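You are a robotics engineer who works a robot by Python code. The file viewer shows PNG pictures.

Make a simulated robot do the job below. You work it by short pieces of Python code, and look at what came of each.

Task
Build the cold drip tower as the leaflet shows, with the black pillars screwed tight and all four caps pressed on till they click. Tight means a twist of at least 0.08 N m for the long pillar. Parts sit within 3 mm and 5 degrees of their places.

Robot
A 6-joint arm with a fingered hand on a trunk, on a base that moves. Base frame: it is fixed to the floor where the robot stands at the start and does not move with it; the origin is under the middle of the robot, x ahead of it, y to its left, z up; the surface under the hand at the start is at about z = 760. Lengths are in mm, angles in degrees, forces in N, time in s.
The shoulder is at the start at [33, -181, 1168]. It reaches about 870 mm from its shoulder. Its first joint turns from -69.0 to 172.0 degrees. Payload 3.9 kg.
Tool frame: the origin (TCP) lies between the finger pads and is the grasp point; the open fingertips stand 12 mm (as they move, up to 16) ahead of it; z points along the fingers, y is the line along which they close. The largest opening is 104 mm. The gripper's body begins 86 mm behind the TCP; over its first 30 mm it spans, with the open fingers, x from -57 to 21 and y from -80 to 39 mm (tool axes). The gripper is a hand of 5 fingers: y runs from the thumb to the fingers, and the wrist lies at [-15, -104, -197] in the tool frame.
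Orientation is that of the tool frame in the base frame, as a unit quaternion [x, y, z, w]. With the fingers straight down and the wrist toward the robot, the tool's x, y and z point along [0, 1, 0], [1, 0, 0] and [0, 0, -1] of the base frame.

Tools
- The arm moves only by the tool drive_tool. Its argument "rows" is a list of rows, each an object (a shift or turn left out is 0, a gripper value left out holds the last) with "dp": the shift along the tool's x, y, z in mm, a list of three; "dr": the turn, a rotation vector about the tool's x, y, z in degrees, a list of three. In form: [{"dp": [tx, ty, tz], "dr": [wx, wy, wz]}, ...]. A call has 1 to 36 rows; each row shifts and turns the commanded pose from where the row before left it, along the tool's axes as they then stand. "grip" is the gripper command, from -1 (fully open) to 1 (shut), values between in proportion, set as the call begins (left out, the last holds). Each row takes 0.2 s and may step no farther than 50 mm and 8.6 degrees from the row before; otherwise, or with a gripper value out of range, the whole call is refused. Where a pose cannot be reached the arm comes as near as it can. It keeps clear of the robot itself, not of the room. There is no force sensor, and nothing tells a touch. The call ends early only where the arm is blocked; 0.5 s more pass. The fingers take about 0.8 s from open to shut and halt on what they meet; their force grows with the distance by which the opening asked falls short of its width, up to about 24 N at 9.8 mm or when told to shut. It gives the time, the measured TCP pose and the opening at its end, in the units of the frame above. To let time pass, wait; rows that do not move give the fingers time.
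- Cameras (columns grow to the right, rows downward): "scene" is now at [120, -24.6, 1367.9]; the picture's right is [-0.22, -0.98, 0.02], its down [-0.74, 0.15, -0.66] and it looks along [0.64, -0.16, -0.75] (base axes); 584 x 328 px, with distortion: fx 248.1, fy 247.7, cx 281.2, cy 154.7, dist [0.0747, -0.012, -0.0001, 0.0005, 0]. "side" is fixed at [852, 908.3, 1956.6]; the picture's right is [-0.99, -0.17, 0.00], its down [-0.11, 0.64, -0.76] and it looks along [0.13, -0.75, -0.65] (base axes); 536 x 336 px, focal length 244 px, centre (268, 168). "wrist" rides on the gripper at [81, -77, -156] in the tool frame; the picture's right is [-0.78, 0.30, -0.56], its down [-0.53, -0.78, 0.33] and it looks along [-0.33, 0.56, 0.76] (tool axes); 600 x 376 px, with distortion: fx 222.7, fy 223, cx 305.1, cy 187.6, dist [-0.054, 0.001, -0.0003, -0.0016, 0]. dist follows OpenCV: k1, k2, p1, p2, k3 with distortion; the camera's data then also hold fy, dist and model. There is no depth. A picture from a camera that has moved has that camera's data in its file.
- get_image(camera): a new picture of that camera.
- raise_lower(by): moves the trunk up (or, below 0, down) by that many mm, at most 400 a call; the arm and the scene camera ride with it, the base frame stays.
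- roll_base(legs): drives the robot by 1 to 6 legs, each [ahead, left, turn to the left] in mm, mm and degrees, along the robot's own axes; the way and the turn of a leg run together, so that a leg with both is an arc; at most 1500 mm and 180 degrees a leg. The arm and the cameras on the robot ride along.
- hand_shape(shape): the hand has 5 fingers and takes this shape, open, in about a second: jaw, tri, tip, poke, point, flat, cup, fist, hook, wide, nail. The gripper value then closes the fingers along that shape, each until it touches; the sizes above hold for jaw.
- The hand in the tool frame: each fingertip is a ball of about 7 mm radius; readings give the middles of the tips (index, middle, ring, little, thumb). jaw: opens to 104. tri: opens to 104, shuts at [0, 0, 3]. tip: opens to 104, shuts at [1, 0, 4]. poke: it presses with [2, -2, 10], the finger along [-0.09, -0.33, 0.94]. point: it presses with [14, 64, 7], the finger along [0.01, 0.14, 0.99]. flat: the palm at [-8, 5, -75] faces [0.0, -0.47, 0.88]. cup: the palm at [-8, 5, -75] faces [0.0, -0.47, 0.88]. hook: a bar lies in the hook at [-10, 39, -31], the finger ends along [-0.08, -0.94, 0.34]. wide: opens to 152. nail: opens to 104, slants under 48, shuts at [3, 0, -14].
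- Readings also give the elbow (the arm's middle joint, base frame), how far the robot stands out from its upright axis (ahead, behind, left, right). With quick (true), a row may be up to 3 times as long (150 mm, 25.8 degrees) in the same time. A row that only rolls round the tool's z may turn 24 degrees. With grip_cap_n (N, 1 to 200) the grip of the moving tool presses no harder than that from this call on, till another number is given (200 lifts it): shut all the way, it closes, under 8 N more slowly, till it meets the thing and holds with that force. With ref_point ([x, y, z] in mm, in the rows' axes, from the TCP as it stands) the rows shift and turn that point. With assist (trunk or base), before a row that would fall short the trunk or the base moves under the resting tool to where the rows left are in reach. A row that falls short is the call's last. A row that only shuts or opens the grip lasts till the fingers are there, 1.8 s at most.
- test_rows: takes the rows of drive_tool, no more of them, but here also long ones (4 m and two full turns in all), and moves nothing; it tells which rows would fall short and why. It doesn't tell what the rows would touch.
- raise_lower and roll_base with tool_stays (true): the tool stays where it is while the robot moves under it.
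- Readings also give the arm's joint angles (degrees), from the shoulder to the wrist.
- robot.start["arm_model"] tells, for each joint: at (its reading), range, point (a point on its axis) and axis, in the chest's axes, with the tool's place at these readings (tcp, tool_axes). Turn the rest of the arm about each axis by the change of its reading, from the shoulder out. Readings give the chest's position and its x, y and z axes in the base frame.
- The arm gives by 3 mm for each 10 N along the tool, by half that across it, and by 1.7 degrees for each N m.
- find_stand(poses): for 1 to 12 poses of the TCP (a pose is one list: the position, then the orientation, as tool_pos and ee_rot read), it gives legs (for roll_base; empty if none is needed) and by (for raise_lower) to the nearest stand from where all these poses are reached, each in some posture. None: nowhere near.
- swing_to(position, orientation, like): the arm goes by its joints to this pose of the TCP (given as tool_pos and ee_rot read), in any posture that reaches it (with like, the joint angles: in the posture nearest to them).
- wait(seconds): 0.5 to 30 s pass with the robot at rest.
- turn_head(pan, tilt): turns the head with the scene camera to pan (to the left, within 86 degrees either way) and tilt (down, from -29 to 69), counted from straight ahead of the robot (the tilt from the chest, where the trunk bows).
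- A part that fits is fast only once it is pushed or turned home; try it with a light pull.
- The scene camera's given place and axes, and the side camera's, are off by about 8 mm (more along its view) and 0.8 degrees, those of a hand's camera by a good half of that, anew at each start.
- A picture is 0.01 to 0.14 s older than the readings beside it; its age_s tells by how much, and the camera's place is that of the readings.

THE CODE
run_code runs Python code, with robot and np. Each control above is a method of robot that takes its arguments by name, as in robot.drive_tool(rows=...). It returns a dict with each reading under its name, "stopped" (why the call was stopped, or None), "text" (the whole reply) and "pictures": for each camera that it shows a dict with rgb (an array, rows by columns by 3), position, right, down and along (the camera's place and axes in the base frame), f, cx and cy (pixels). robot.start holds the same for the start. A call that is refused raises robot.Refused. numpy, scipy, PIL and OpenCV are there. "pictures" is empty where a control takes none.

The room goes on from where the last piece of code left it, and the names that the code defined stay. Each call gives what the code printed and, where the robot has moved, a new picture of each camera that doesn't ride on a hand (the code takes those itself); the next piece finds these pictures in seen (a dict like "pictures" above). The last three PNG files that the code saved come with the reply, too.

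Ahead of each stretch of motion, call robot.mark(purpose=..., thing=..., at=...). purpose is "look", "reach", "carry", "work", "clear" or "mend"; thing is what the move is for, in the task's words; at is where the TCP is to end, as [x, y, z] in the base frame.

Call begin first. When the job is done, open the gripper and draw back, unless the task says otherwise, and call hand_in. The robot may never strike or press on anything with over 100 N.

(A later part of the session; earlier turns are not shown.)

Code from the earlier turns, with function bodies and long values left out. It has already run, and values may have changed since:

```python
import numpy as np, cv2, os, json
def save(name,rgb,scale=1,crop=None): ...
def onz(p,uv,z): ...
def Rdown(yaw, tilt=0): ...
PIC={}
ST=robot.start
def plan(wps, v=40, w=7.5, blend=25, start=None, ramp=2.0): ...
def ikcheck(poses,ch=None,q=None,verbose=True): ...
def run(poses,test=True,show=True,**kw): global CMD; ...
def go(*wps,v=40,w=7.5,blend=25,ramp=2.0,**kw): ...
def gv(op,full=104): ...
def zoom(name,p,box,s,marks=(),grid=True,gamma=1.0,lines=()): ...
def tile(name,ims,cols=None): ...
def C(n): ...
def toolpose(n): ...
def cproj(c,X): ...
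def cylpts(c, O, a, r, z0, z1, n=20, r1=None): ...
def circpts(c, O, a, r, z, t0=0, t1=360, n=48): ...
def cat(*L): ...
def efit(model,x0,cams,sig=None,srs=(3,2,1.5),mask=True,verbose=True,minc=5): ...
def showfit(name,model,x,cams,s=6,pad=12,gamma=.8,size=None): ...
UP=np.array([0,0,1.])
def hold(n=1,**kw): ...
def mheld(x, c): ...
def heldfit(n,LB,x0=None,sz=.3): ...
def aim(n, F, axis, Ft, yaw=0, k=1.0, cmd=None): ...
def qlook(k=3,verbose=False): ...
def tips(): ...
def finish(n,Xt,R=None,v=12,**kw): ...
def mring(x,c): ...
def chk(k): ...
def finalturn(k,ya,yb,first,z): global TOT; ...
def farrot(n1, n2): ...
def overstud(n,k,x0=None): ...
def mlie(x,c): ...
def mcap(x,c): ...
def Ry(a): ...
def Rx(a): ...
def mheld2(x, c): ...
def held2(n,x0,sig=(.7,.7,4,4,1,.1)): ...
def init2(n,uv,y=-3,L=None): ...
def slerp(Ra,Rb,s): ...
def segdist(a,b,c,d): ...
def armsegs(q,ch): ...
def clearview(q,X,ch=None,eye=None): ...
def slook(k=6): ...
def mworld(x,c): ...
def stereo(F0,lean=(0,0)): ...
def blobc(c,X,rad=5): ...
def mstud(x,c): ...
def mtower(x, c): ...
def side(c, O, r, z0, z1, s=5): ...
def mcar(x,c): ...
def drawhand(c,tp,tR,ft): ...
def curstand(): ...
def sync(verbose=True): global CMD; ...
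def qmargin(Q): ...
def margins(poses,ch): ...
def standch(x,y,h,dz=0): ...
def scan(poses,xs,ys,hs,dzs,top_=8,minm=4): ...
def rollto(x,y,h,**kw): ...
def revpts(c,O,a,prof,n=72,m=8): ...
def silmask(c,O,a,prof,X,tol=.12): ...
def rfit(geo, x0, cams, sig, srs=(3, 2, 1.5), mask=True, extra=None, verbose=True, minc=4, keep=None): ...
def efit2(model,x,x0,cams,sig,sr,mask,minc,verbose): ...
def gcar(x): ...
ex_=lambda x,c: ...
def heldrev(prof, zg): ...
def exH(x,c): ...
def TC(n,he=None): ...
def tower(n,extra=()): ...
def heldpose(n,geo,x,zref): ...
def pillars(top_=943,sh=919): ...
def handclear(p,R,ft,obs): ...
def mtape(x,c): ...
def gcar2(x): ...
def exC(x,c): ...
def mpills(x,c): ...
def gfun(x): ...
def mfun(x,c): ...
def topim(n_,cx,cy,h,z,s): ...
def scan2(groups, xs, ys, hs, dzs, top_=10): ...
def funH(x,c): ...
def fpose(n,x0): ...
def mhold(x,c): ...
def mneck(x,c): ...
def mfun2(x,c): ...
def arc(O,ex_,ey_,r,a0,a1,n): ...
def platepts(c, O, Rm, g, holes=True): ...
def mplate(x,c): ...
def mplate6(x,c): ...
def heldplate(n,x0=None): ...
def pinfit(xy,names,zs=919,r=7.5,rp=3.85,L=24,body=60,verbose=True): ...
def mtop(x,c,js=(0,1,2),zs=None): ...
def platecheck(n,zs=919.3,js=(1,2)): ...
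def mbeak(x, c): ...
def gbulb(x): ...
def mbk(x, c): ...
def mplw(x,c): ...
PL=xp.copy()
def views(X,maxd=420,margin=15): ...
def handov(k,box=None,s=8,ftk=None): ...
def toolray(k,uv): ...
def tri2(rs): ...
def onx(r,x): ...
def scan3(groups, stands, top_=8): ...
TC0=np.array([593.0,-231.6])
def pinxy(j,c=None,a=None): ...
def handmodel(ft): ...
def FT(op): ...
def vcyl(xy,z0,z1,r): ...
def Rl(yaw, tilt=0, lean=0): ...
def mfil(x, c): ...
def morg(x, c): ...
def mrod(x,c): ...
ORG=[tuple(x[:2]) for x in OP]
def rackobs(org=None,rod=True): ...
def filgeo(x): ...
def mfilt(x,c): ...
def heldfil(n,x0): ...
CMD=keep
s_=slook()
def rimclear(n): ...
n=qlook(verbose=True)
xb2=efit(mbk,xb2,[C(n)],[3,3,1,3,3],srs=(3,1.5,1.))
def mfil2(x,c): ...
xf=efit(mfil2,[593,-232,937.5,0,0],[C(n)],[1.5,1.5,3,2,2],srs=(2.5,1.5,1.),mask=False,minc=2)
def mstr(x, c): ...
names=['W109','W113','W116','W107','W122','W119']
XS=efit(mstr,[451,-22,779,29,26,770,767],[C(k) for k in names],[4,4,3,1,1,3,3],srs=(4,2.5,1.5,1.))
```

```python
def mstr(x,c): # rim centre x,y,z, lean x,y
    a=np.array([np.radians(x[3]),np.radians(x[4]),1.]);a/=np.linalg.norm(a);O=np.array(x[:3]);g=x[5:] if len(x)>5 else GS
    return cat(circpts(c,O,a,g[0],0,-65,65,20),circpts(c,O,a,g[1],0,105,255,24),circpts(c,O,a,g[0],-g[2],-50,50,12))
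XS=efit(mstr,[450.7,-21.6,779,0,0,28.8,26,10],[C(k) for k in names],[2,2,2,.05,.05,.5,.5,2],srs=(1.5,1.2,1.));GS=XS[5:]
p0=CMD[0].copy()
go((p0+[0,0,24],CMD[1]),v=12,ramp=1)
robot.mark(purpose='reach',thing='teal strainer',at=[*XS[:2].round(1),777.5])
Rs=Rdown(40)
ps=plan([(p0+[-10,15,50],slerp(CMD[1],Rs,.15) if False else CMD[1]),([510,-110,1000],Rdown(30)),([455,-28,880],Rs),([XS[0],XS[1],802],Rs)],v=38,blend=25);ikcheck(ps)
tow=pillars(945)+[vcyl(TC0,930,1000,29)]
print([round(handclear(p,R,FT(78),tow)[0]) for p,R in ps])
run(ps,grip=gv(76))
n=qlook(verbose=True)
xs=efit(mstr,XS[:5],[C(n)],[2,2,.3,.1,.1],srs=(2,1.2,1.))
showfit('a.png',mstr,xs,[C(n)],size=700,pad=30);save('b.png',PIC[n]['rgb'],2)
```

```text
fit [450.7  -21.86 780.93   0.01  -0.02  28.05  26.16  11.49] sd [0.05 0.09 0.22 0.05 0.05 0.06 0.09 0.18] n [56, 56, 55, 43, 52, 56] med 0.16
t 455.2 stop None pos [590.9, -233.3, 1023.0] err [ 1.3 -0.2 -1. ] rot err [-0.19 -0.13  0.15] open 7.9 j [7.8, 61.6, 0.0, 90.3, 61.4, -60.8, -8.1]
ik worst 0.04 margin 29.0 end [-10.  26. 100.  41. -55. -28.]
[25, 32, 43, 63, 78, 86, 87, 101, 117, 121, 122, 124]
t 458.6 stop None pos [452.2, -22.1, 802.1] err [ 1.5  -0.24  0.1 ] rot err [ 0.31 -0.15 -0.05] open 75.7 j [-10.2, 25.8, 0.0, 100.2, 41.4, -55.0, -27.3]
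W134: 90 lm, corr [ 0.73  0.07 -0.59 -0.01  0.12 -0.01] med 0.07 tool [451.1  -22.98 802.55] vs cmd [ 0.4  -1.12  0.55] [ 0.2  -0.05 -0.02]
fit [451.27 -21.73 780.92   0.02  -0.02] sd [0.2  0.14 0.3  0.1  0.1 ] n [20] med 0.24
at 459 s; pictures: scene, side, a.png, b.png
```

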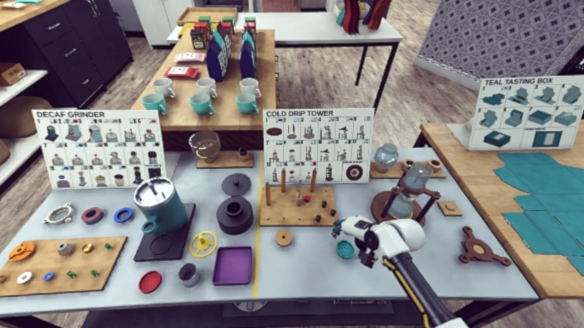

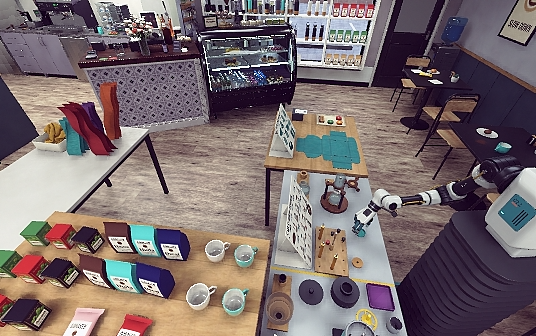

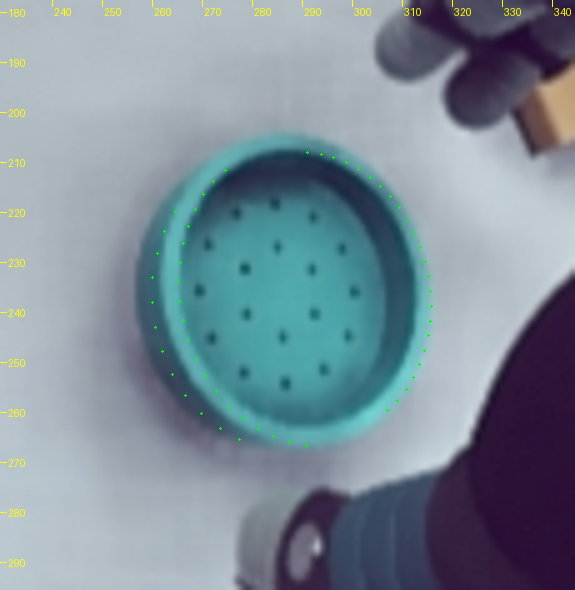

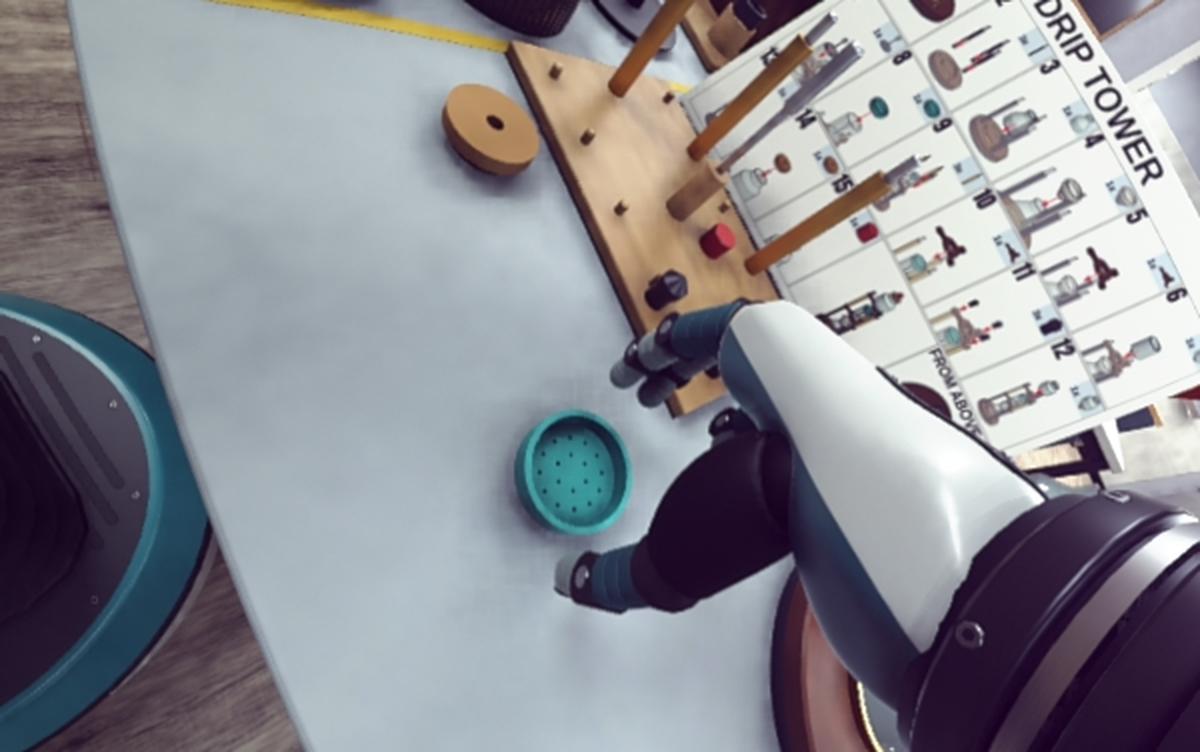

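```python
def mstr(x,c):
    a=np.array([np.radians(x[3]),np.radians(x[4]),1.]);a/=np.linalg.norm(a);O=np.array(x[:3]);g=x[5:] if len(x)>5 else GS
    return cat(circpts(c,O,a,g[0],0,0,360,48),circpts(c,O,a,g[1],0,0,360,48),circpts(c,O,a,g[0],-g[2],-50,50,12))
for z in(777,779,781):
    P_=[onz(C(n),uv,z) for uv in[(261.5,235),(315.6,240),(286,204),(291,266.6)]];P_=np.array(P_)[:,:2]
    A=np.c_[2*P_,np.ones(4)];s=np.linalg.lstsq(A,(P_**2).sum(1),rcond=None)[0];print(z,s[:2],np.sqrt(s[2]+s[:2]@s[:2]))
XS=efit(mstr,[451,-21.8,779,0,0,29,25.8,12],[C(k) for k in [n,'W109','W107']],[2,2,2,.05,.05,.5,.5,2],srs=(1.2,1.,.8),mask=False);GS=XS[5:]
showfit('a.png',mstr,XS,[C(k) for k in [n,'W109','W116']],size=650)
```

```text
777 [451.58 -19.88] 29.44863254722535
779 [450.33 -19.74] 29.12462040231673
781 [449.08 -19.6 ] 28.800608257402324
fit [450.27 -19.99 779.     0.02  -0.03  28.91  25.8   11.54] sd [0.03 0.03 0.06 0.05 0.05 0.03 0.03 0.18] n [108, 108, 75] med 0.1
at 459 s; pictures: a.png
```

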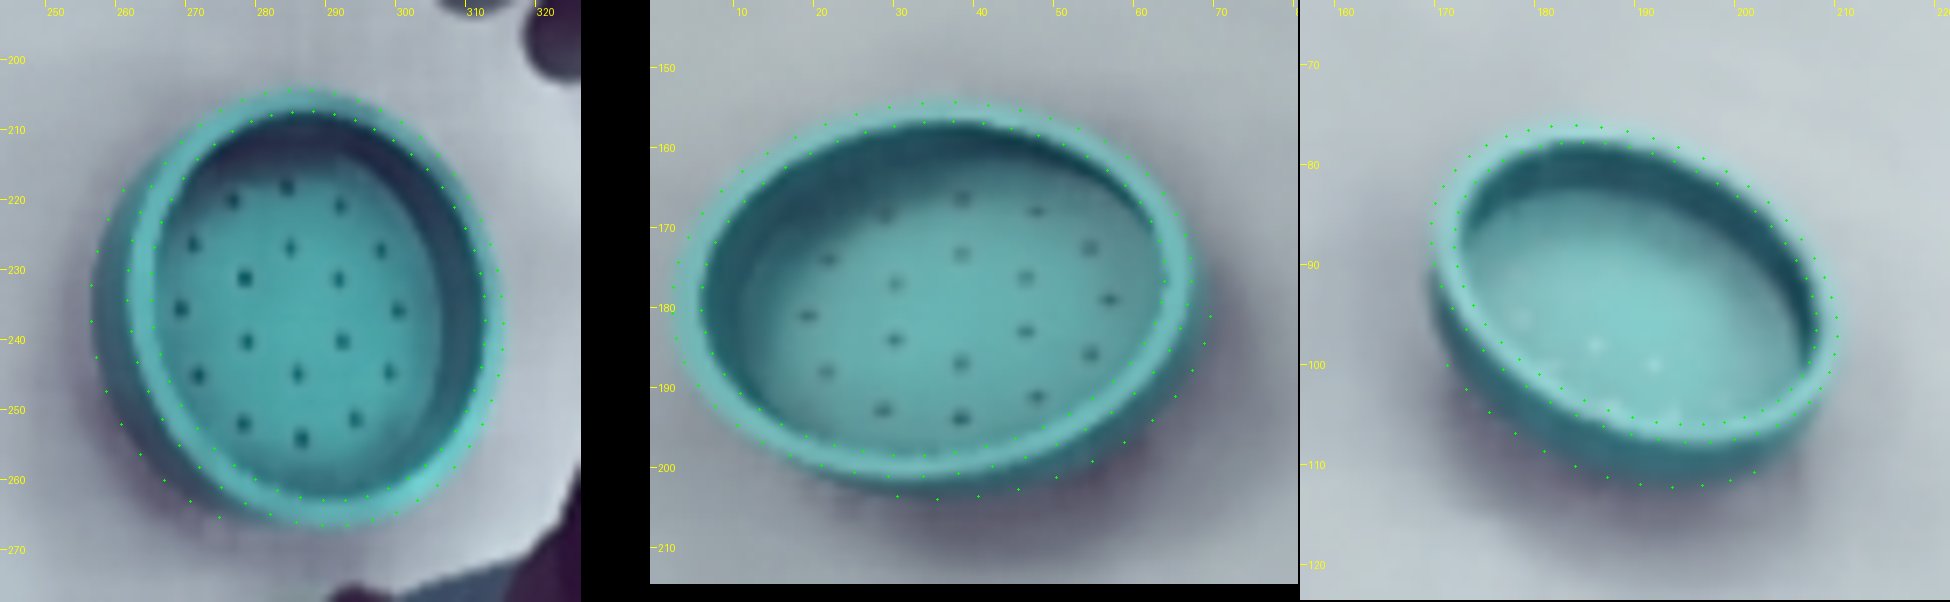

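```python
finish(n,np.array([XS[0],XS[1],777.0])-Rs@[0,0.3,0],R=Rs,v=12)
n=qlook(verbose=True);tp,tR=toolpose(n)
print('strainer in tool',tR.T@(XS[:3]-tp))
```

```text
t 459.7 stop None pos [450.7, -19.7, 775.8] err [ 1.06 -0.64 -0.65] rot err [ 0.05 -0.1  -0.18] open 75.7 j [-8.8, 23.0, 0.0, 95.2, 40.6, -53.1, -31.1]
W135: 85 lm, corr [-0.12  0.38  0.77 -0.04 -0.02  0.05] med 0.09 tool [451.09 -20.63 776.17] vs cmd [ 1.46 -1.57 -0.28] [-0.02 -0.07 -0.05]
strainer in tool [ 1.01 -0.23 -2.83]
at 460 s; pictures: scene, side
```

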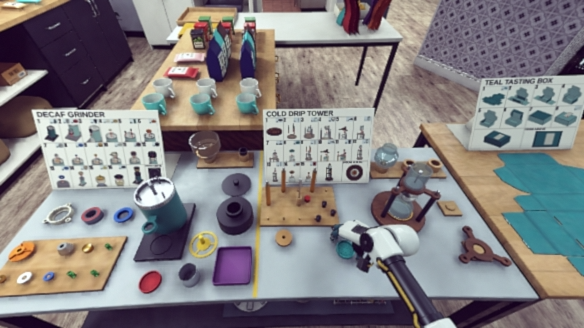

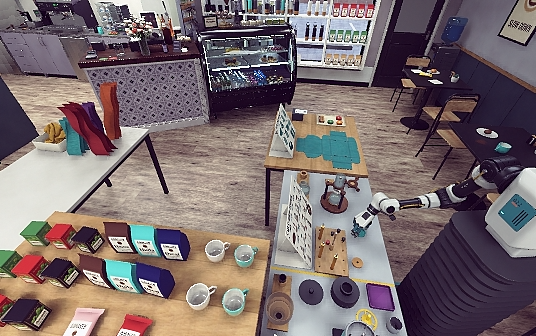

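```python
hold(1,grip=1,grip_cap_n=8);print(tips());assert ST['opening']>45
robot.mark(purpose='carry',thing='teal strainer',at=[593.3,-232.2,1008.5])
p0=CMD[0].copy();Rp=Rdown(20)
ps=plan([(p0+[0,0,90],CMD[1]),([500,-90,1010],Rdown(30)),([575,-205,1045],Rp),([593.3,-232.2,1040],Rp),([593.3,-232.2,1024],Rp)],v=36,blend=22);ikcheck(ps)
print([round(handclear(p,R,FT(58),tow)[0]) for p,R in ps])
run(ps);assert ST['opening']>45
n=qlook(verbose=True);print(tips());tp,tR=toolpose(n)
xs=efit(mstr,np.r_[tp+tR@[0.3,0.2,-2.8],0,0],[C(n)],[1.5,1.5,.5,2,2],srs=(1.5,1.2,1.))
def mbk2(x,c):
    a=np.array([np.radians(x[3]),np.radians(x[4]),1.]);a/=np.linalg.norm(a);O=np.array(x[:3])
    return cat(cylpts(c,O,a,28.85,-66,-22,12),circpts(c,O,a,28.85,-70,-75,75,20),circpts(c,O,a,26.2,0,-60,60,14))
xb=efit(mbk2,[593.3,-232.2,999.6,0,0],[C(n)],[1.5,1.5,.3,.2,.2],srs=(2,1.5,1.))
showfit('a.png',lambda x,c:cat(mstr(xs,c),mbk2(xb,c)),None,[C(n)],size=1100,pad=25)
```

```text
t 461.3 stop None pos [450.5, -19.8, 775.9] err [ 0.86 -0.74 -0.55] rot err [ 0.05 -0.1  -0.33] open 51.5 j [-8.8, 23.0, 0.0, 95.3, 40.5, -53.1, -31.0]
[[7.8, 32.5, 4.2], [-9.0, 32.0, 4.6], [0.3, -34.0, 2.4]]
ik worst 0.03 margin 25.9 end [ 13.  60.  84.  67. -64. -13.]
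[127, 127, 129, 121, 109, 100, 103, 99, 83, 63, 39, 27, 21, 13]
t 465.0 stop None pos [594.9, -231.5, 1023.8] err [ 1.6  0.7 -0.2] rot err [0.13 0.19 0.2 ] open 49.8 j [12.7, 60.0, 0.0, 85.2, 66.5, -64.1, -12.1]
W136: 119 lm, corr [ 0.09 -0.05 -0.28  0.01  0.09  0.03] med 0.06 tool [ 594.62 -232.68 1023.64] vs cmd [ 1.32 -0.48 -0.36] [0.09 0.29 0.29]
[[9.1, 32.0, 4.2], [-9.0, 32.0, 4.6], [0.3, -34.0, 2.4]]
fit [ 594.39 -231.76 1026.4     0.25   -1.05] sd [0.3  0.11 0.48 0.94 0.84] n [30] med 0.11
fit [ 593.91 -232.28  999.66    0.2    -0.33] sd [0.17 0.12 0.29 0.13 0.12] n [43] med 0.09
at 465 s; pictures: scene, side, a.png
```

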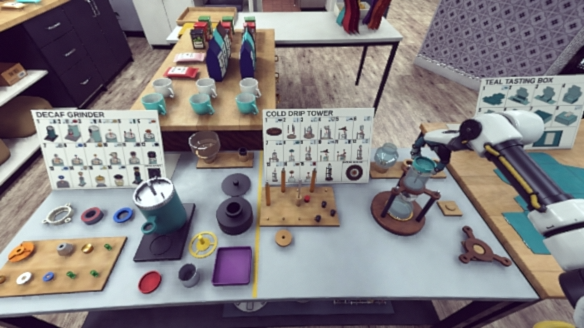

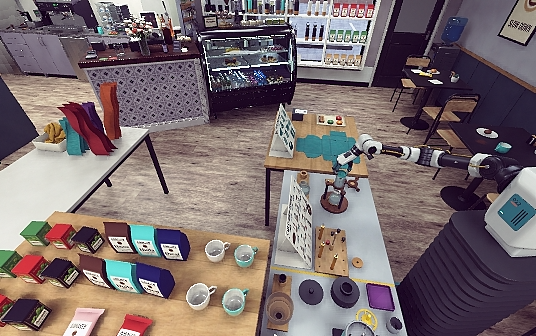

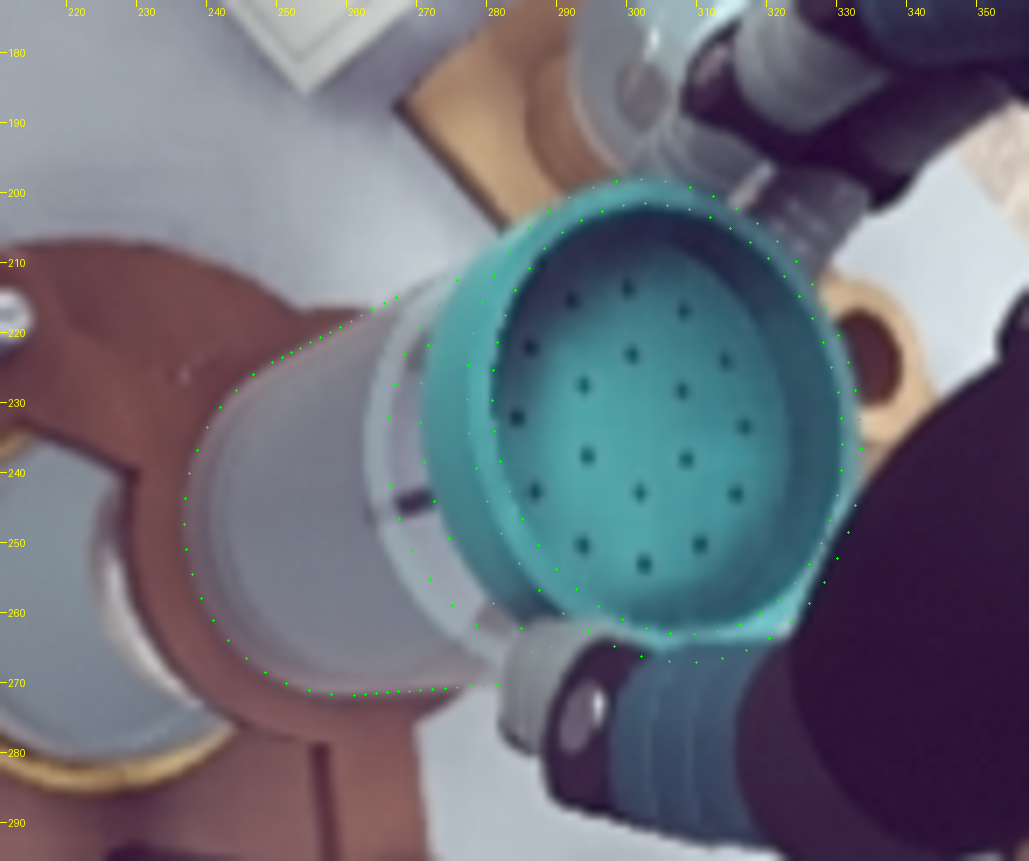

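```python
p0=CMD[0].copy()
go((p0+[-.6,-.3,-6],CMD[1]),(p0+[-.6,-.3,-15.5],CMD[1]),v=4,blend=2)
n=qlook(verbose=True);print(tips());tp,tR=toolpose(n)
xs=efit(mstr,np.r_[tp+tR@[0.9,0.1,-2.8],0,0],[C(n)],[1.5,1.5,.5,2,2],srs=(1.5,1.2,1.))
def mbk3(x,c):
    a=np.array([np.radians(x[3]),np.radians(x[4]),1.]);a/=np.linalg.norm(a);O=np.array(x[:3])
    return cat(cylpts(c,O,a,28.85,-66,-12,14),circpts(c,O,a,28.85,-70,-75,75,20))
xb=efit(mbk3,xb,[C(n)],[1.5,1.5,.3,1,1],srs=(2,1.5,1.))
showfit('a.png',lambda x,c:cat(mstr(xs,c),mbk3(xb,c)),None,[C(n)],size=1100,pad=25)
s_=slook();zoom('b.png',PIC[s_],(385,135,465,215),10,gamma=.7)
```

```text
t 466.4 stop None pos [594.8, -232.7, 1009.4] err [ 2.1 -0.2  0.9] rot err [0.13 0.19 0.36] open 49.8 j [12.0, 58.9, 0.0, 84.3, 66.0, -62.9, -13.2]
W137: 118 lm, corr [-0.17 -0.62  0.06 -0.07  0.03  0.01] med 0.06 tool [ 593.42 -233.42 1009.79] vs cmd [ 0.72 -0.92  1.29] [0.11 0.28 0.33]
[[9.1, 32.0, 4.2], [-9.0, 32.0, 4.6], [0.3, -34.0, 2.4]]
fit [ 593.35 -232.51 1012.56   -0.19    0.12] sd [0.33 0.12 0.49 1.01 0.96] n [29] med 0.16
fit [ 593.98 -232.2   999.64    0.17   -0.23] sd [0.82 0.26 0.29 0.75 0.27] n [33] med 0.04
at 466 s; pictures: scene, side, a.png, b.png
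```

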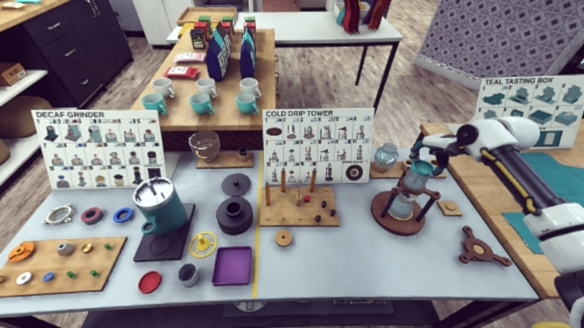

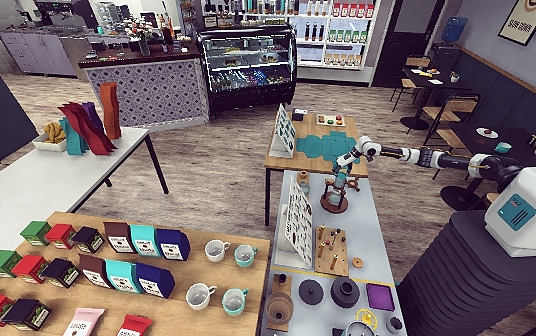

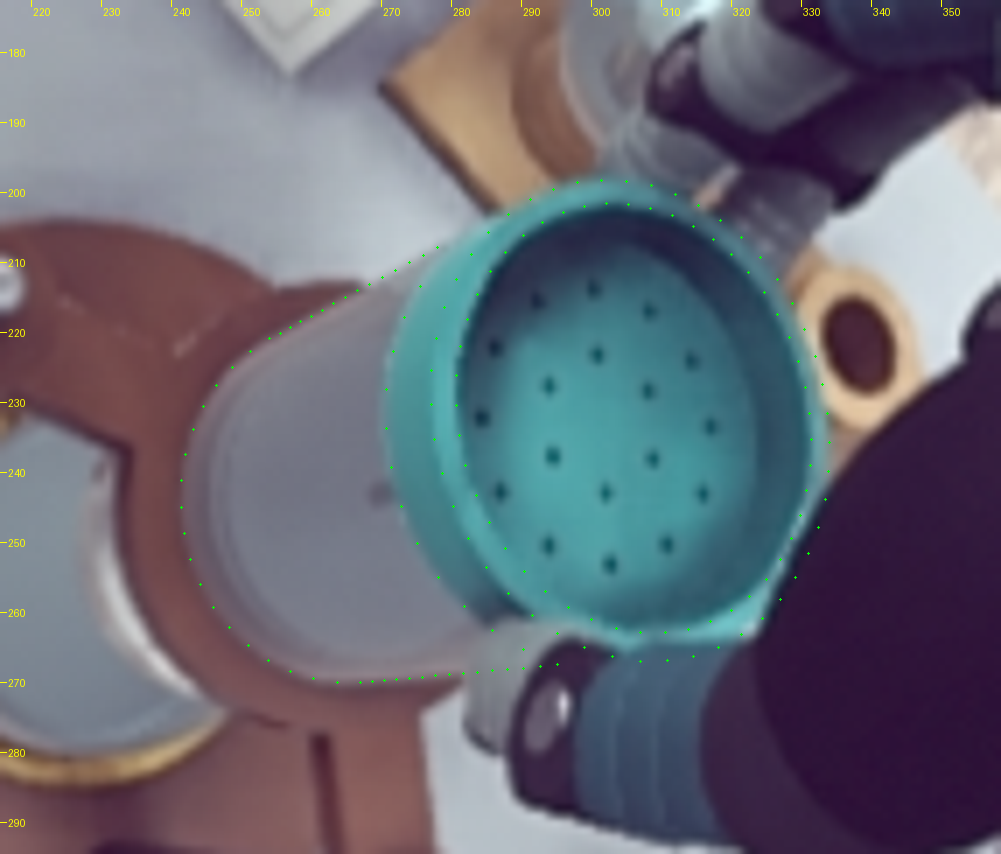

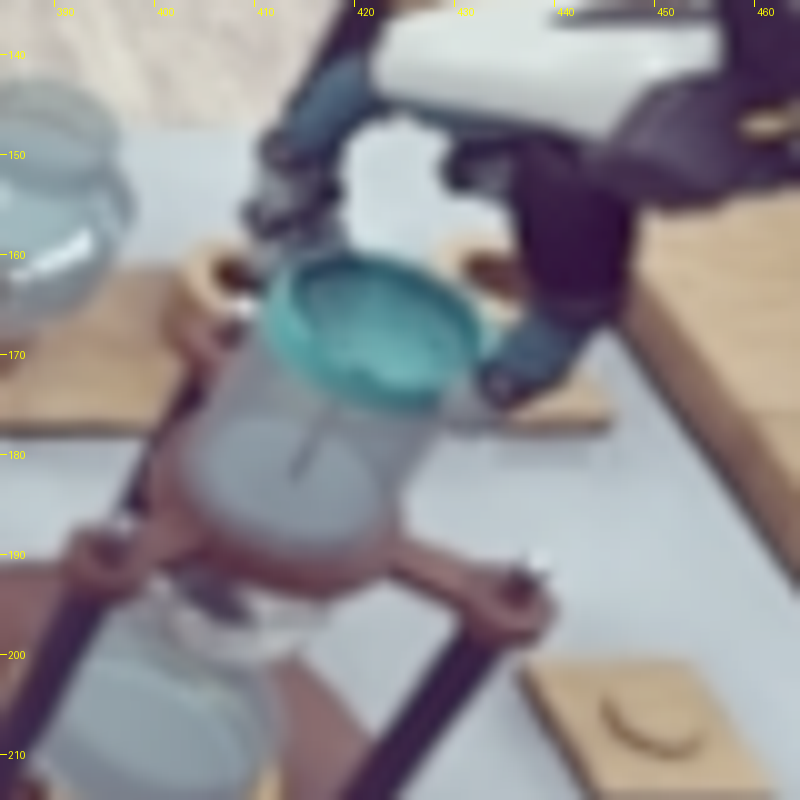

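```python
go((CMD[0]+[0,.3,-1.6],CMD[1]),v=2)
robot.mark(purpose='clear',thing='teal strainer',at=[593,-232,1050])
hold(1,grip=gv(70))
n=qlook(verbose=True)
xs=efit(mstr,xs,[C(n)],[1.5,1.5,1.5,2,2],srs=(1.5,1.2,1.))
xb=efit(mbk3,xb,[C(n)],[1.5,1.5,.3,1,1],srs=(2,1.5,1.))
showfit('a.png',lambda x,c:cat(mstr(xs,c),mbk3(xb,c)),None,[C(n)],size=900,pad=25)
```

```text
t 467.1 stop None pos [594.7, -232.4, 1009.3] err [ 2.  -0.2  2.4] rot err [0.07 0.09 0.11] open 49.8 j [12.0, 58.7, 0.0, 84.1, 65.8, -62.8, -13.4]
t 468.5 stop None pos [593.5, -233.0, 1006.5] err [ 0.8 -0.8 -0.4] rot err [0.13 0.19 0.11] open 72.9 j [11.9, 58.6, 0.0, 84.0, 65.7, -62.7, -13.5]
W138: 113 lm, corr [ 0.27 -0.68  0.1  -0.01  0.03  0.04] med 0.06 tool [ 592.73 -233.37 1006.2 ] vs cmd [ 0.03 -1.17 -0.7 ] [0.1  0.24 0.29]
fit [ 592.82 -232.6  1011.32    0.98   -1.41] sd [0.67 0.22 1.22 1.06 0.99] n [28] med 0.16
fit [ 593.75 -232.16  999.62    0.29   -0.22] sd [0.82 0.26 0.3  0.76 0.27] n [32] med 0.05
at 468 s; pictures: scene, side, a.png
```

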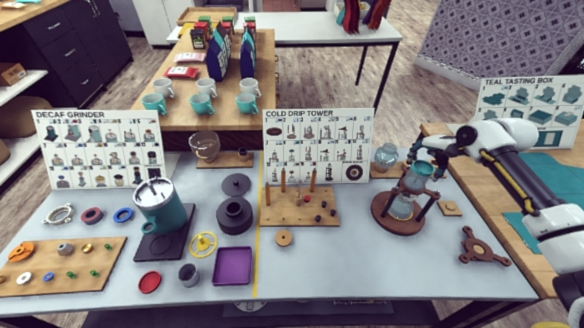

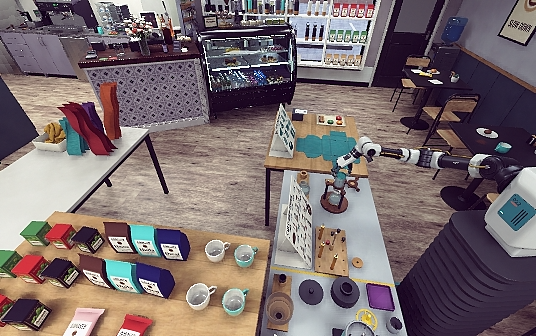

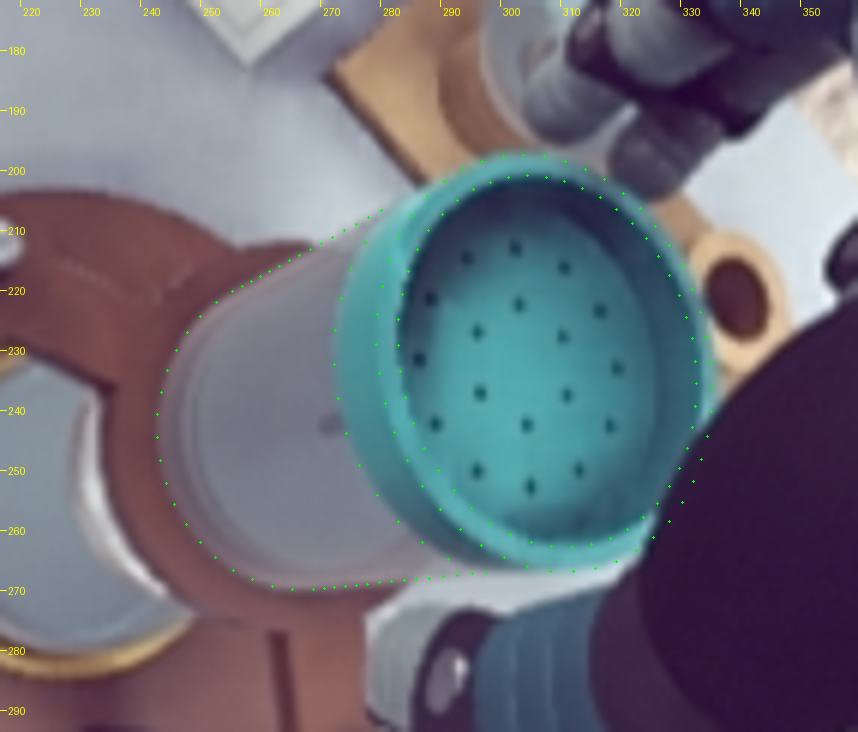

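```python
tow=pillars(945)+[vcyl(TC0,930,1012,29)]
p0=CMD[0].copy()
go((p0+[0,0,26],CMD[1]),v=18,ramp=1)
Ro=Rdown(35);xy=np.array(ORG[0])
robot.mark(purpose='reach',thing='first orange pillar',at=[*xy.round(1),871])
ps=plan([(p0+[15,50,45],Rdown(22)),([672,40,985],Ro),([*xy,930],Ro),([*xy,903],Ro)],v=38,blend=22);ikcheck(ps+[(np.r_[xy,871],Ro)])
print([round(handclear(p,R,FT(36),tow+rackobs(ORG[1:]))[0]) for p,R in ps+[(np.r_[xy,871],Ro)]])
ps=plan([(p0+[15,50,45],Rdown(22)),([672,40,990],Ro),([*xy,955],Ro),([*xy,922],Ro)],v=38,blend=18)
run(ps,grip=gv(34))
n=qlook(verbose=True)
xo=efit(morg,[*xy,0,0],[C(n),C('W134'),C('W70')],[2,2,.5,.5],srs=(3,2,1.2))
def mtopo(x,c): return cat(cylpts(c,[x[0],x[1],0],UP,7.6,800,882,16),cylpts(c,[x[0],x[1],0],UP,3.9,893,904,4),circpts(c,[x[0],x[1],0],UP,7.6,x[2],-150,150,16))
xt=efit(mtopo,[*xy,886.5],[C(n)],[2,2,.2],srs=(3,2,1.2))
showfit('a.png',mtopo,xt,[C(n)],size=800,pad=40)
```

```text
t 469.6 stop None pos [592.8, -233.1, 1032.7] err [ 0.1 -0.9 -0.2] rot err [0.13 0.19 0.11] open 72.9 j [11.8, 61.7, 0.0, 86.5, 67.8, -63.8, -10.9]
ik worst 0.02 margin 32.9 end [ 39.  10.  51.  27. -58. -33.]
[6, 20, 41, 66, 96, 122, 146, 118, 94, 76, 68, 66, 59]
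t 472.4 stop None pos [682.6, 65.2, 921.4] err [ 1.  -1.4 -0.6] rot err [ 0.21  0.15 -0.28] open 34.8 j [37.8, 10.8, 0.0, 62.7, 25.6, -67.8, -28.1]
W139: 63 lm, corr [ 1.38 -0.14 -0.73 -0.06  0.05  0.01] med 0.11 tool [681.83  65.27 920.87] vs cmd [ 0.23 -1.33 -1.13] [ 0.12  0.14 -0.27]
fit [682.62  66.66   0.2   -0.09] sd [0.37 0.07 0.29 0.06] n [37, 48, 46] med 0.11
fit [682.95  66.57 886.51] sd [0.2  0.07 0.2 ] n [36] med 0.07
at 472 s; pictures: scene, side, a.png
```

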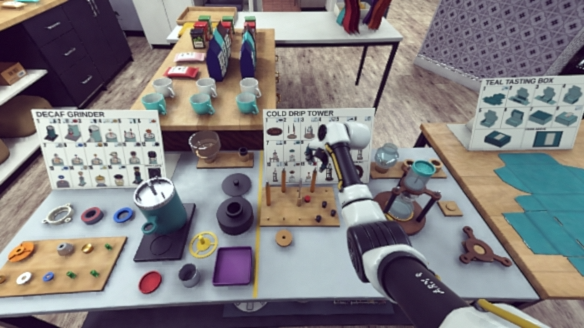

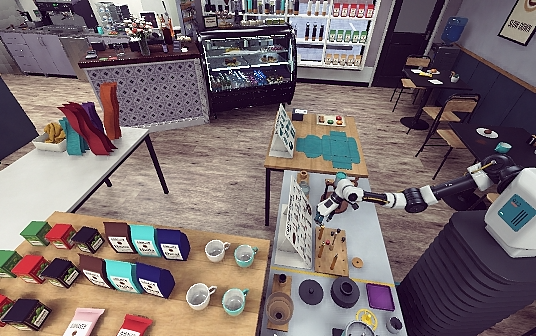

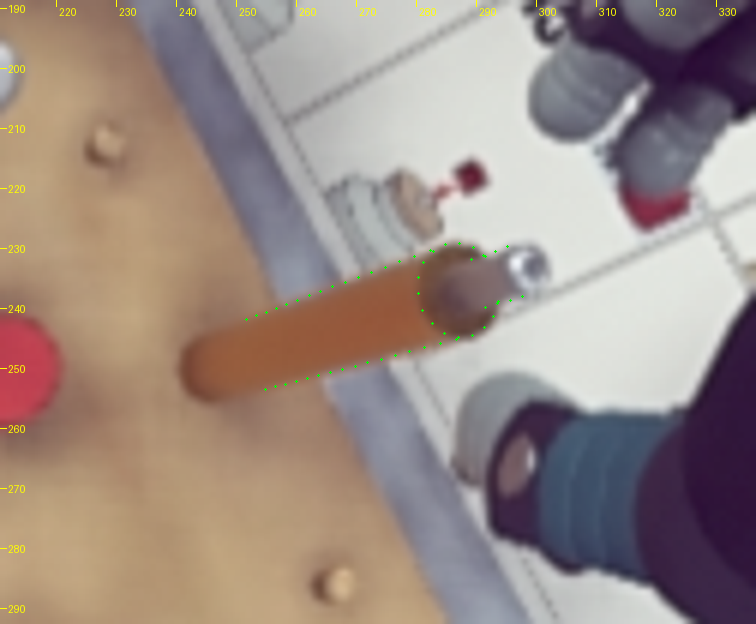

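```python
finish(n,np.r_[xt[0]-.1,xt[1],876.]-Ro@[0,0.6,0],R=Ro,v=18)
n=qlook(verbose=True);tp,tR=toolpose(n)
print('pillar in tool',tR.T@(np.r_[xt[:2],872.]-tp))
```

```text
t 473.7 stop None pos [684.3, 69.1, 874.1] err [ 2.18  1.55 -3.03] rot err [-0.04  0.09  0.06] open 34.8 j [38.8, 9.8, 0.0, 53.0, 26.3, -59.7, -32.7]
W140: 55 lm, corr [-0.64 -0.44  0.54  0.07  0.02 -0.03] med 0.11 tool [682.53  68.06 874.78] vs cmd [ 0.4   0.51 -2.35] [-0.13  0.06  0.03]
pillar in tool [-1.45 -0.51  2.79]
at 474 s; pictures: scene, side
```

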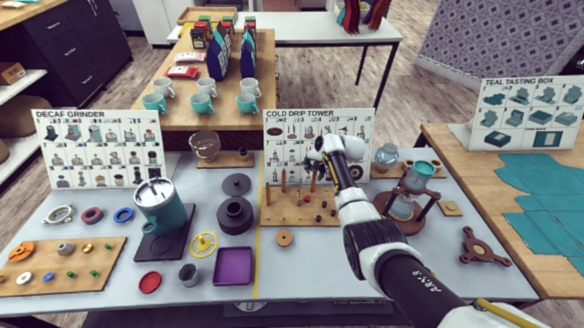

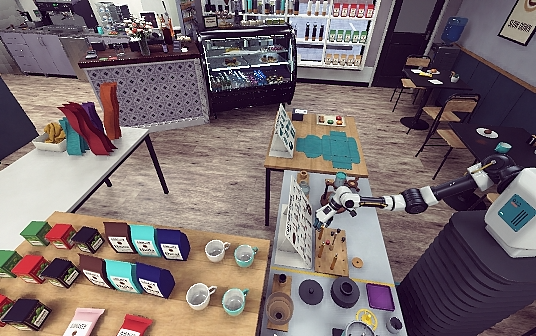

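```python
go((CMD[0]+tR@[-1.3,-1.,0],CMD[1]),v=2)
hold(1,grip=1,grip_cap_n=8);print(tips());assert ST['opening']>3
robot.mark(purpose='carry',thing='first orange pillar',at=[*pinxy(0).round(1),1032])
p0=CMD[0].copy()
go((p0+[0,0,22],CMD[1]),(p0+[-8,-25,70],CMD[1]),v=14,blend=8,ramp=1.5)
n=qlook(verbose=True);print(tips())
xh,F,G=heldfit(n,102.8)
showfit('a.png',mheld,xh,[TC(n)],size=900,pad=20)
```

```text
t 474.4 stop None pos [686.3, 68.5, 874.8] err [ 4.24  2.59 -2.34] rot err [-0.09 -0.01 -0.04] open 34.8 j [38.8, 10.0, 0.0, 52.9, 26.5, -59.7, -32.8]
t 476.6 stop None pos [686.2, 68.6, 874.6] err [ 4.14  2.69 -2.54] rot err [-0.04  0.09 -0.04] open 9.2 j [38.8, 10.0, 0.0, 53.0, 26.5, -59.7, -32.8]
[[9.2, 12.1, 4.2], [-7.9, 8.6, 4.1], [1.4, -12.0, 3.2]]
t 478.3 stop None pos [676.1, 40.3, 945.6] err [ 2.04 -0.61 -1.54] rot err [-0.09 -0.01 -0.04] open 8.6 j [36.0, 14.3, 0.0, 69.6, 28.3, -72.7, -27.4]
W141: 61 lm, corr [ 0.44 -0.79  0.25 -0.   -0.03 -0.04] med 0.10 tool [674.78  40.26 945.83] vs cmd [ 0.72 -0.65 -1.31] [-0.25 -0.09 -0.05]
[[9.2, 12.1, 4.2], [-9.3, 9.4, 4.0], [1.4, -12.0, 3.2]]
fit [  1.46   1.05   1.89   0.15 102.8    7.61] sd [0.36 0.33 0.17 0.15 0.3  0.05] n [69] med 0.09
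grip centre [1.32 1.34 3.8 ] foot [674.22  41.23 843.01] top [674.81  42.04 942.81] lean deg [0.34 0.46]
at 478 s; pictures: scene, side, a.png
```

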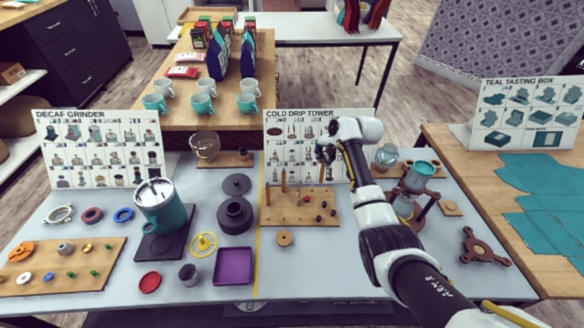

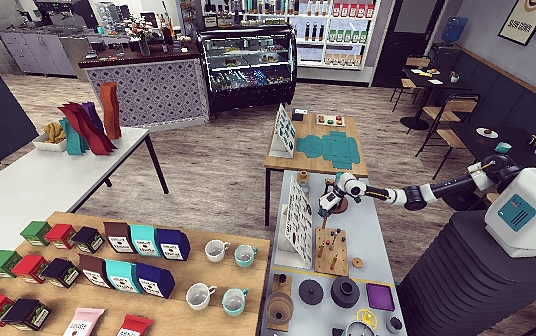

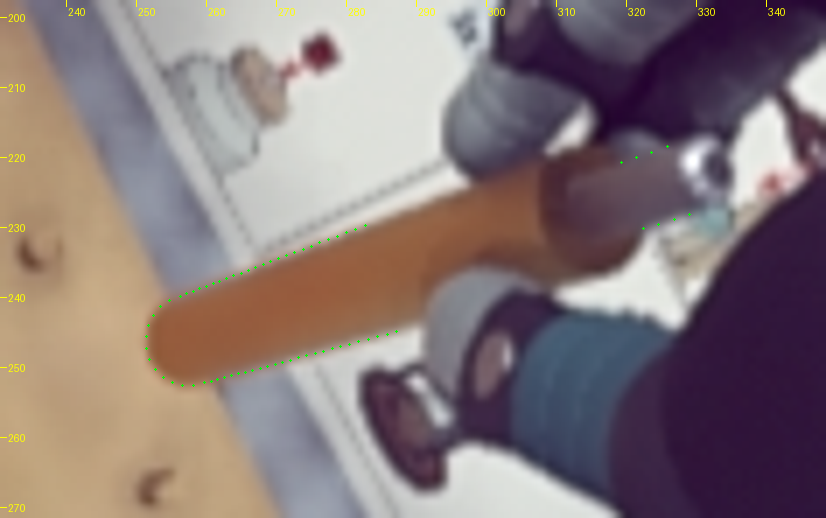

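```python
LO_=114.3
def mho(x,c):
    G=np.array([x[0],x[1],3.]);F=np.array([x[2],x[3],x[4]]);a=(G-F)/np.linalg.norm(G-F);L=np.linalg.norm(G-F)
    return cat(cylpts(c,F,a,7.6,3,L-32,25),circpts(c,F,a,7.6,0,-80,80,14),circpts(c,F,a,7.55,LO_,-70,70,8),cylpts(c,F,a,3.9,LO_+11,LO_+18,3))
def heldo(n,x0,LB):
    x0=np.array(x0[:5],float);x0[4]=LB
    x=efit(mho,x0,[TC(n)],[.7,.7,5,5,.4],srs=(4,2,1.2),mask=False)
    tp,tR=toolpose(n);F=tp+tR@x[2:5];G=tp+tR@np.array([x[0],x[1],3.]);a=(G-F)/np.linalg.norm(G-F)
    print('foot',F,'lean deg',np.degrees(a[:2]));return x,F,a
LB=102.5
xh,F,a=heldo(n,xh,LB)
tgt=pinxy(0);print(tgt)
pH,RH=aim(n,F,a,[*tgt,951.],yaw=-35)
ps=plan([([672,-80,1050],Rdown(15)),([668,-200,1075],RH),(pH+[1,3,20],RH),(pH,RH)],v=30,blend=20);ikcheck(ps)
run(ps);print(tips());assert ST['opening']>3
n=qlook(verbose=True);xh,F,a=heldo(n,xh,LB)
def mboss(x,c):
    O=np.array([x[0],x[1],x[2]]);a_=np.radians(x[3]);u=np.array([np.cos(a_),np.sin(a_),0]);v=np.cross(UP,u)
    X,T=arc(O,u,v,12.9,-125,125,24);nrm=np.cross(T,UP);X=X-UP*9.5*(((c['position']-X)*nrm).sum(1)>0)[:,None]
    return X,T
xp=efit(mplw,PL,[C(n)],[2,2,.3,1],srs=(2,1.5,1.))
print('pin by plate',pinxy(0,xp[:2],xp[3]))
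zoom('a.png',PIC[n],(200,200,300,290),12,lines=[cproj(TC(n),mho(xh,TC(n))[0]),cproj(C(n),cat(mplw(xp,C(n)),circpts(C(n),[*pinxy(0,xp[:2],xp[3]),0],UP,3.9,943,0,360,12),circpts(C(n),[*pinxy(0,xp[:2],xp[3]),0],UP,4.6,929.3,0,360,12))[0])],gamma=.8)
save('b.png',PIC[n]['rgb'],2)
```

```text
fit [  1.08   1.33   2.11  -0.01 102.28] sd [0.21 0.19 0.15 0.14 0.36] n [76] med 0.08
foot [673.96  41.32 843.54] lean deg [0.75 0.33]
[ 658.4  -239.69]
ik worst 0.0 margin 34.3 end [ 31.  46.  73.  41. -72.   0.]
t 481.3 stop None pos [659.0, -239.5, 1054.2] err [ 2.69  0.59 -0.4 ] rot err [ 0.01  0.2  -0.11] open 7.7 j [31.4, 46.2, 0.0, 74.7, 39.6, -72.5, 1.2]
[[9.2, 12.1, 4.2], [-9.3, 9.4, 4.0], [-0.5, -11.5, 3.4]]
W142: 123 lm, corr [-0.38 -0.63  1.2   0.03 -0.01  0.1 ] med 0.08 tool [ 657.65 -239.53 1054.48] vs cmd [ 1.34  0.56 -0.12] [-0.12  0.16  0.04]
fit [  1.01   1.46   3.38  -0.16 102.32] sd [0.21 0.19 0.17 0.16 0.36] n [75] med 0.11
foot [ 658.7  -236.95  952.14] lean deg [ 0.25 -0.91]
fit [ 593.   -231.44  929.18   -6.97] sd [0.05 0.08 0.22 0.06] n [90] med 0.2
pin by plate [ 658.41 -239.43]
at 481 s; pictures: scene, side, a.png, b.png
```

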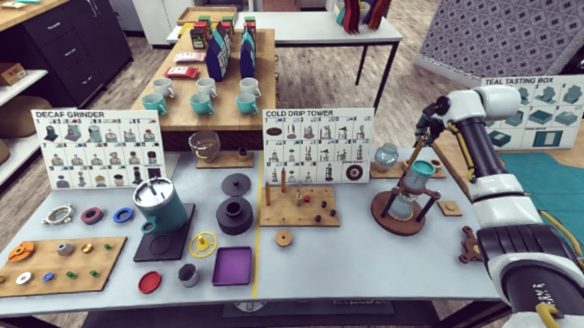

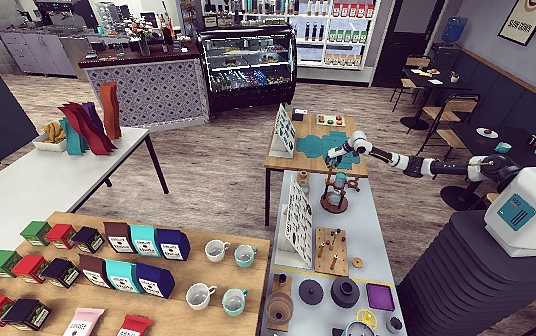

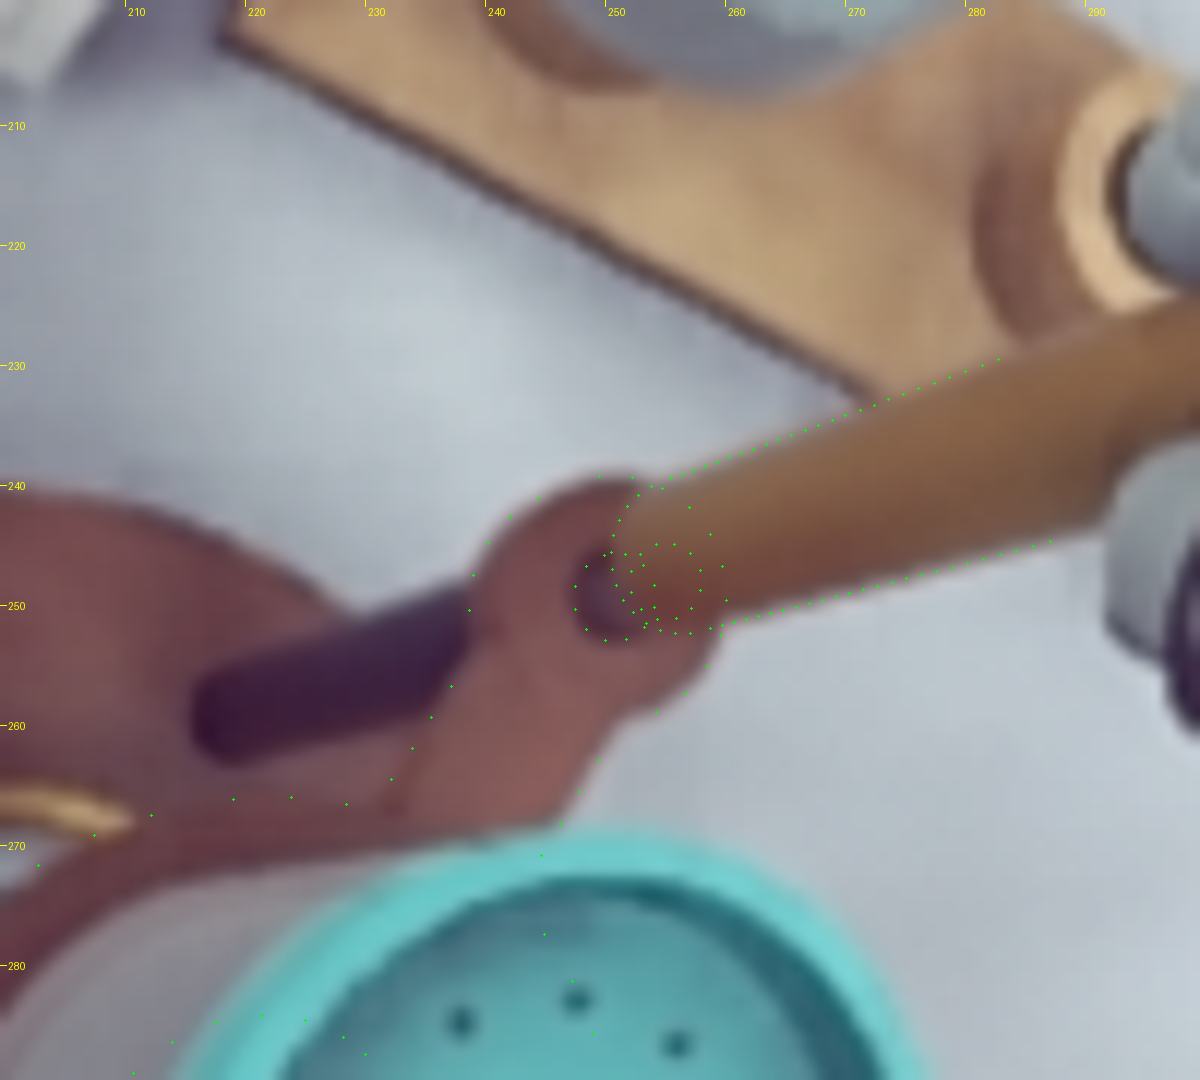

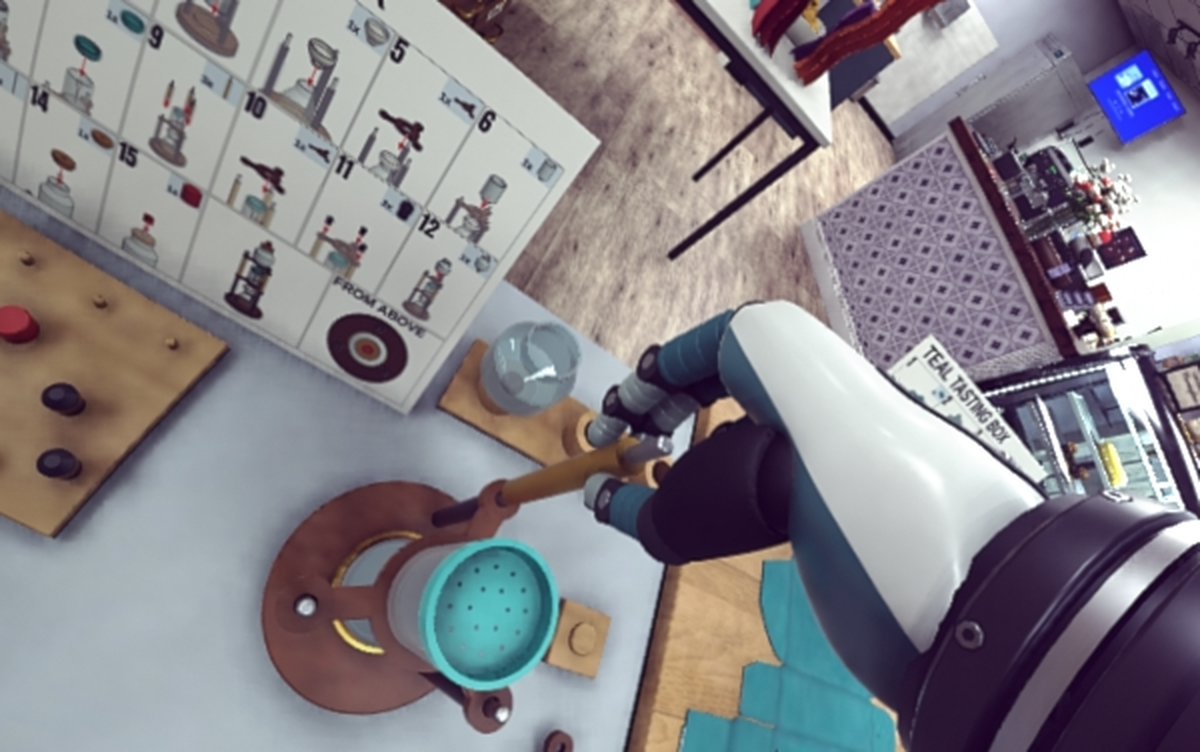

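```python
def ocheck(j,show=True):
    global n,xh,F,a,xp,tgt
    n=qlook(verbose=True);xh,F,a=heldo(n,xh,LB)
    xp=efit(mplw,PL,[C(n)],[2,2,.3,1],srs=(2,1.5,1.),verbose=False);tgt=pinxy(j,xp[:2],xp[3]);print('pin',tgt,'foot-pin',F[:2]-tgt,'opening',ST['opening'])
    if show:
        uv=cproj(C(n),np.array([[*tgt,940.]]))[0];box=(int(uv[0]-35),int(uv[1]-35),int(uv[0]+85),int(uv[1]+30))
        zoom('a.png',PIC[n],box,10,lines=[cproj(TC(n),mho(xh,TC(n))[0]),cproj(C(n),mplw(xp,C(n))[0])],gamma=.8)
tgt=pinxy(0,xp[:2],xp[3])
p1,R1=aim(n,F,a,[*tgt,946.5],k=.8)
go((p1,R1),v=4)
ocheck(0)
```

```text
t 482.9 stop None pos [656.8, -241.5, 1048.9] err [ 1.14 -0.23 -0.08] rot err [ 0.26  0.4  -0.11] open 9.5 j [30.7, 46.2, 0.0, 74.7, 39.3, -71.8, 1.1]
W143: 117 lm, corr [-0.3   0.24  1.38  0.04  0.04  0.05] med 0.08 tool [ 656.18 -241.21 1049.01] vs cmd [0.52 0.06 0.03] [0.1  0.35 0.06]
fit [  1.16   1.26   3.92  -1.74 102.34] sd [0.22 0.22 0.16 0.16 0.36] n [74] med 0.11
foot [ 655.67 -239.02  946.6 ] lean deg [ 1.04 -0.62]
pin [ 658.33 -239.57] foot-pin [-2.66  0.55] opening 9.5
at 483 s; pictures: scene, side, a.png
```

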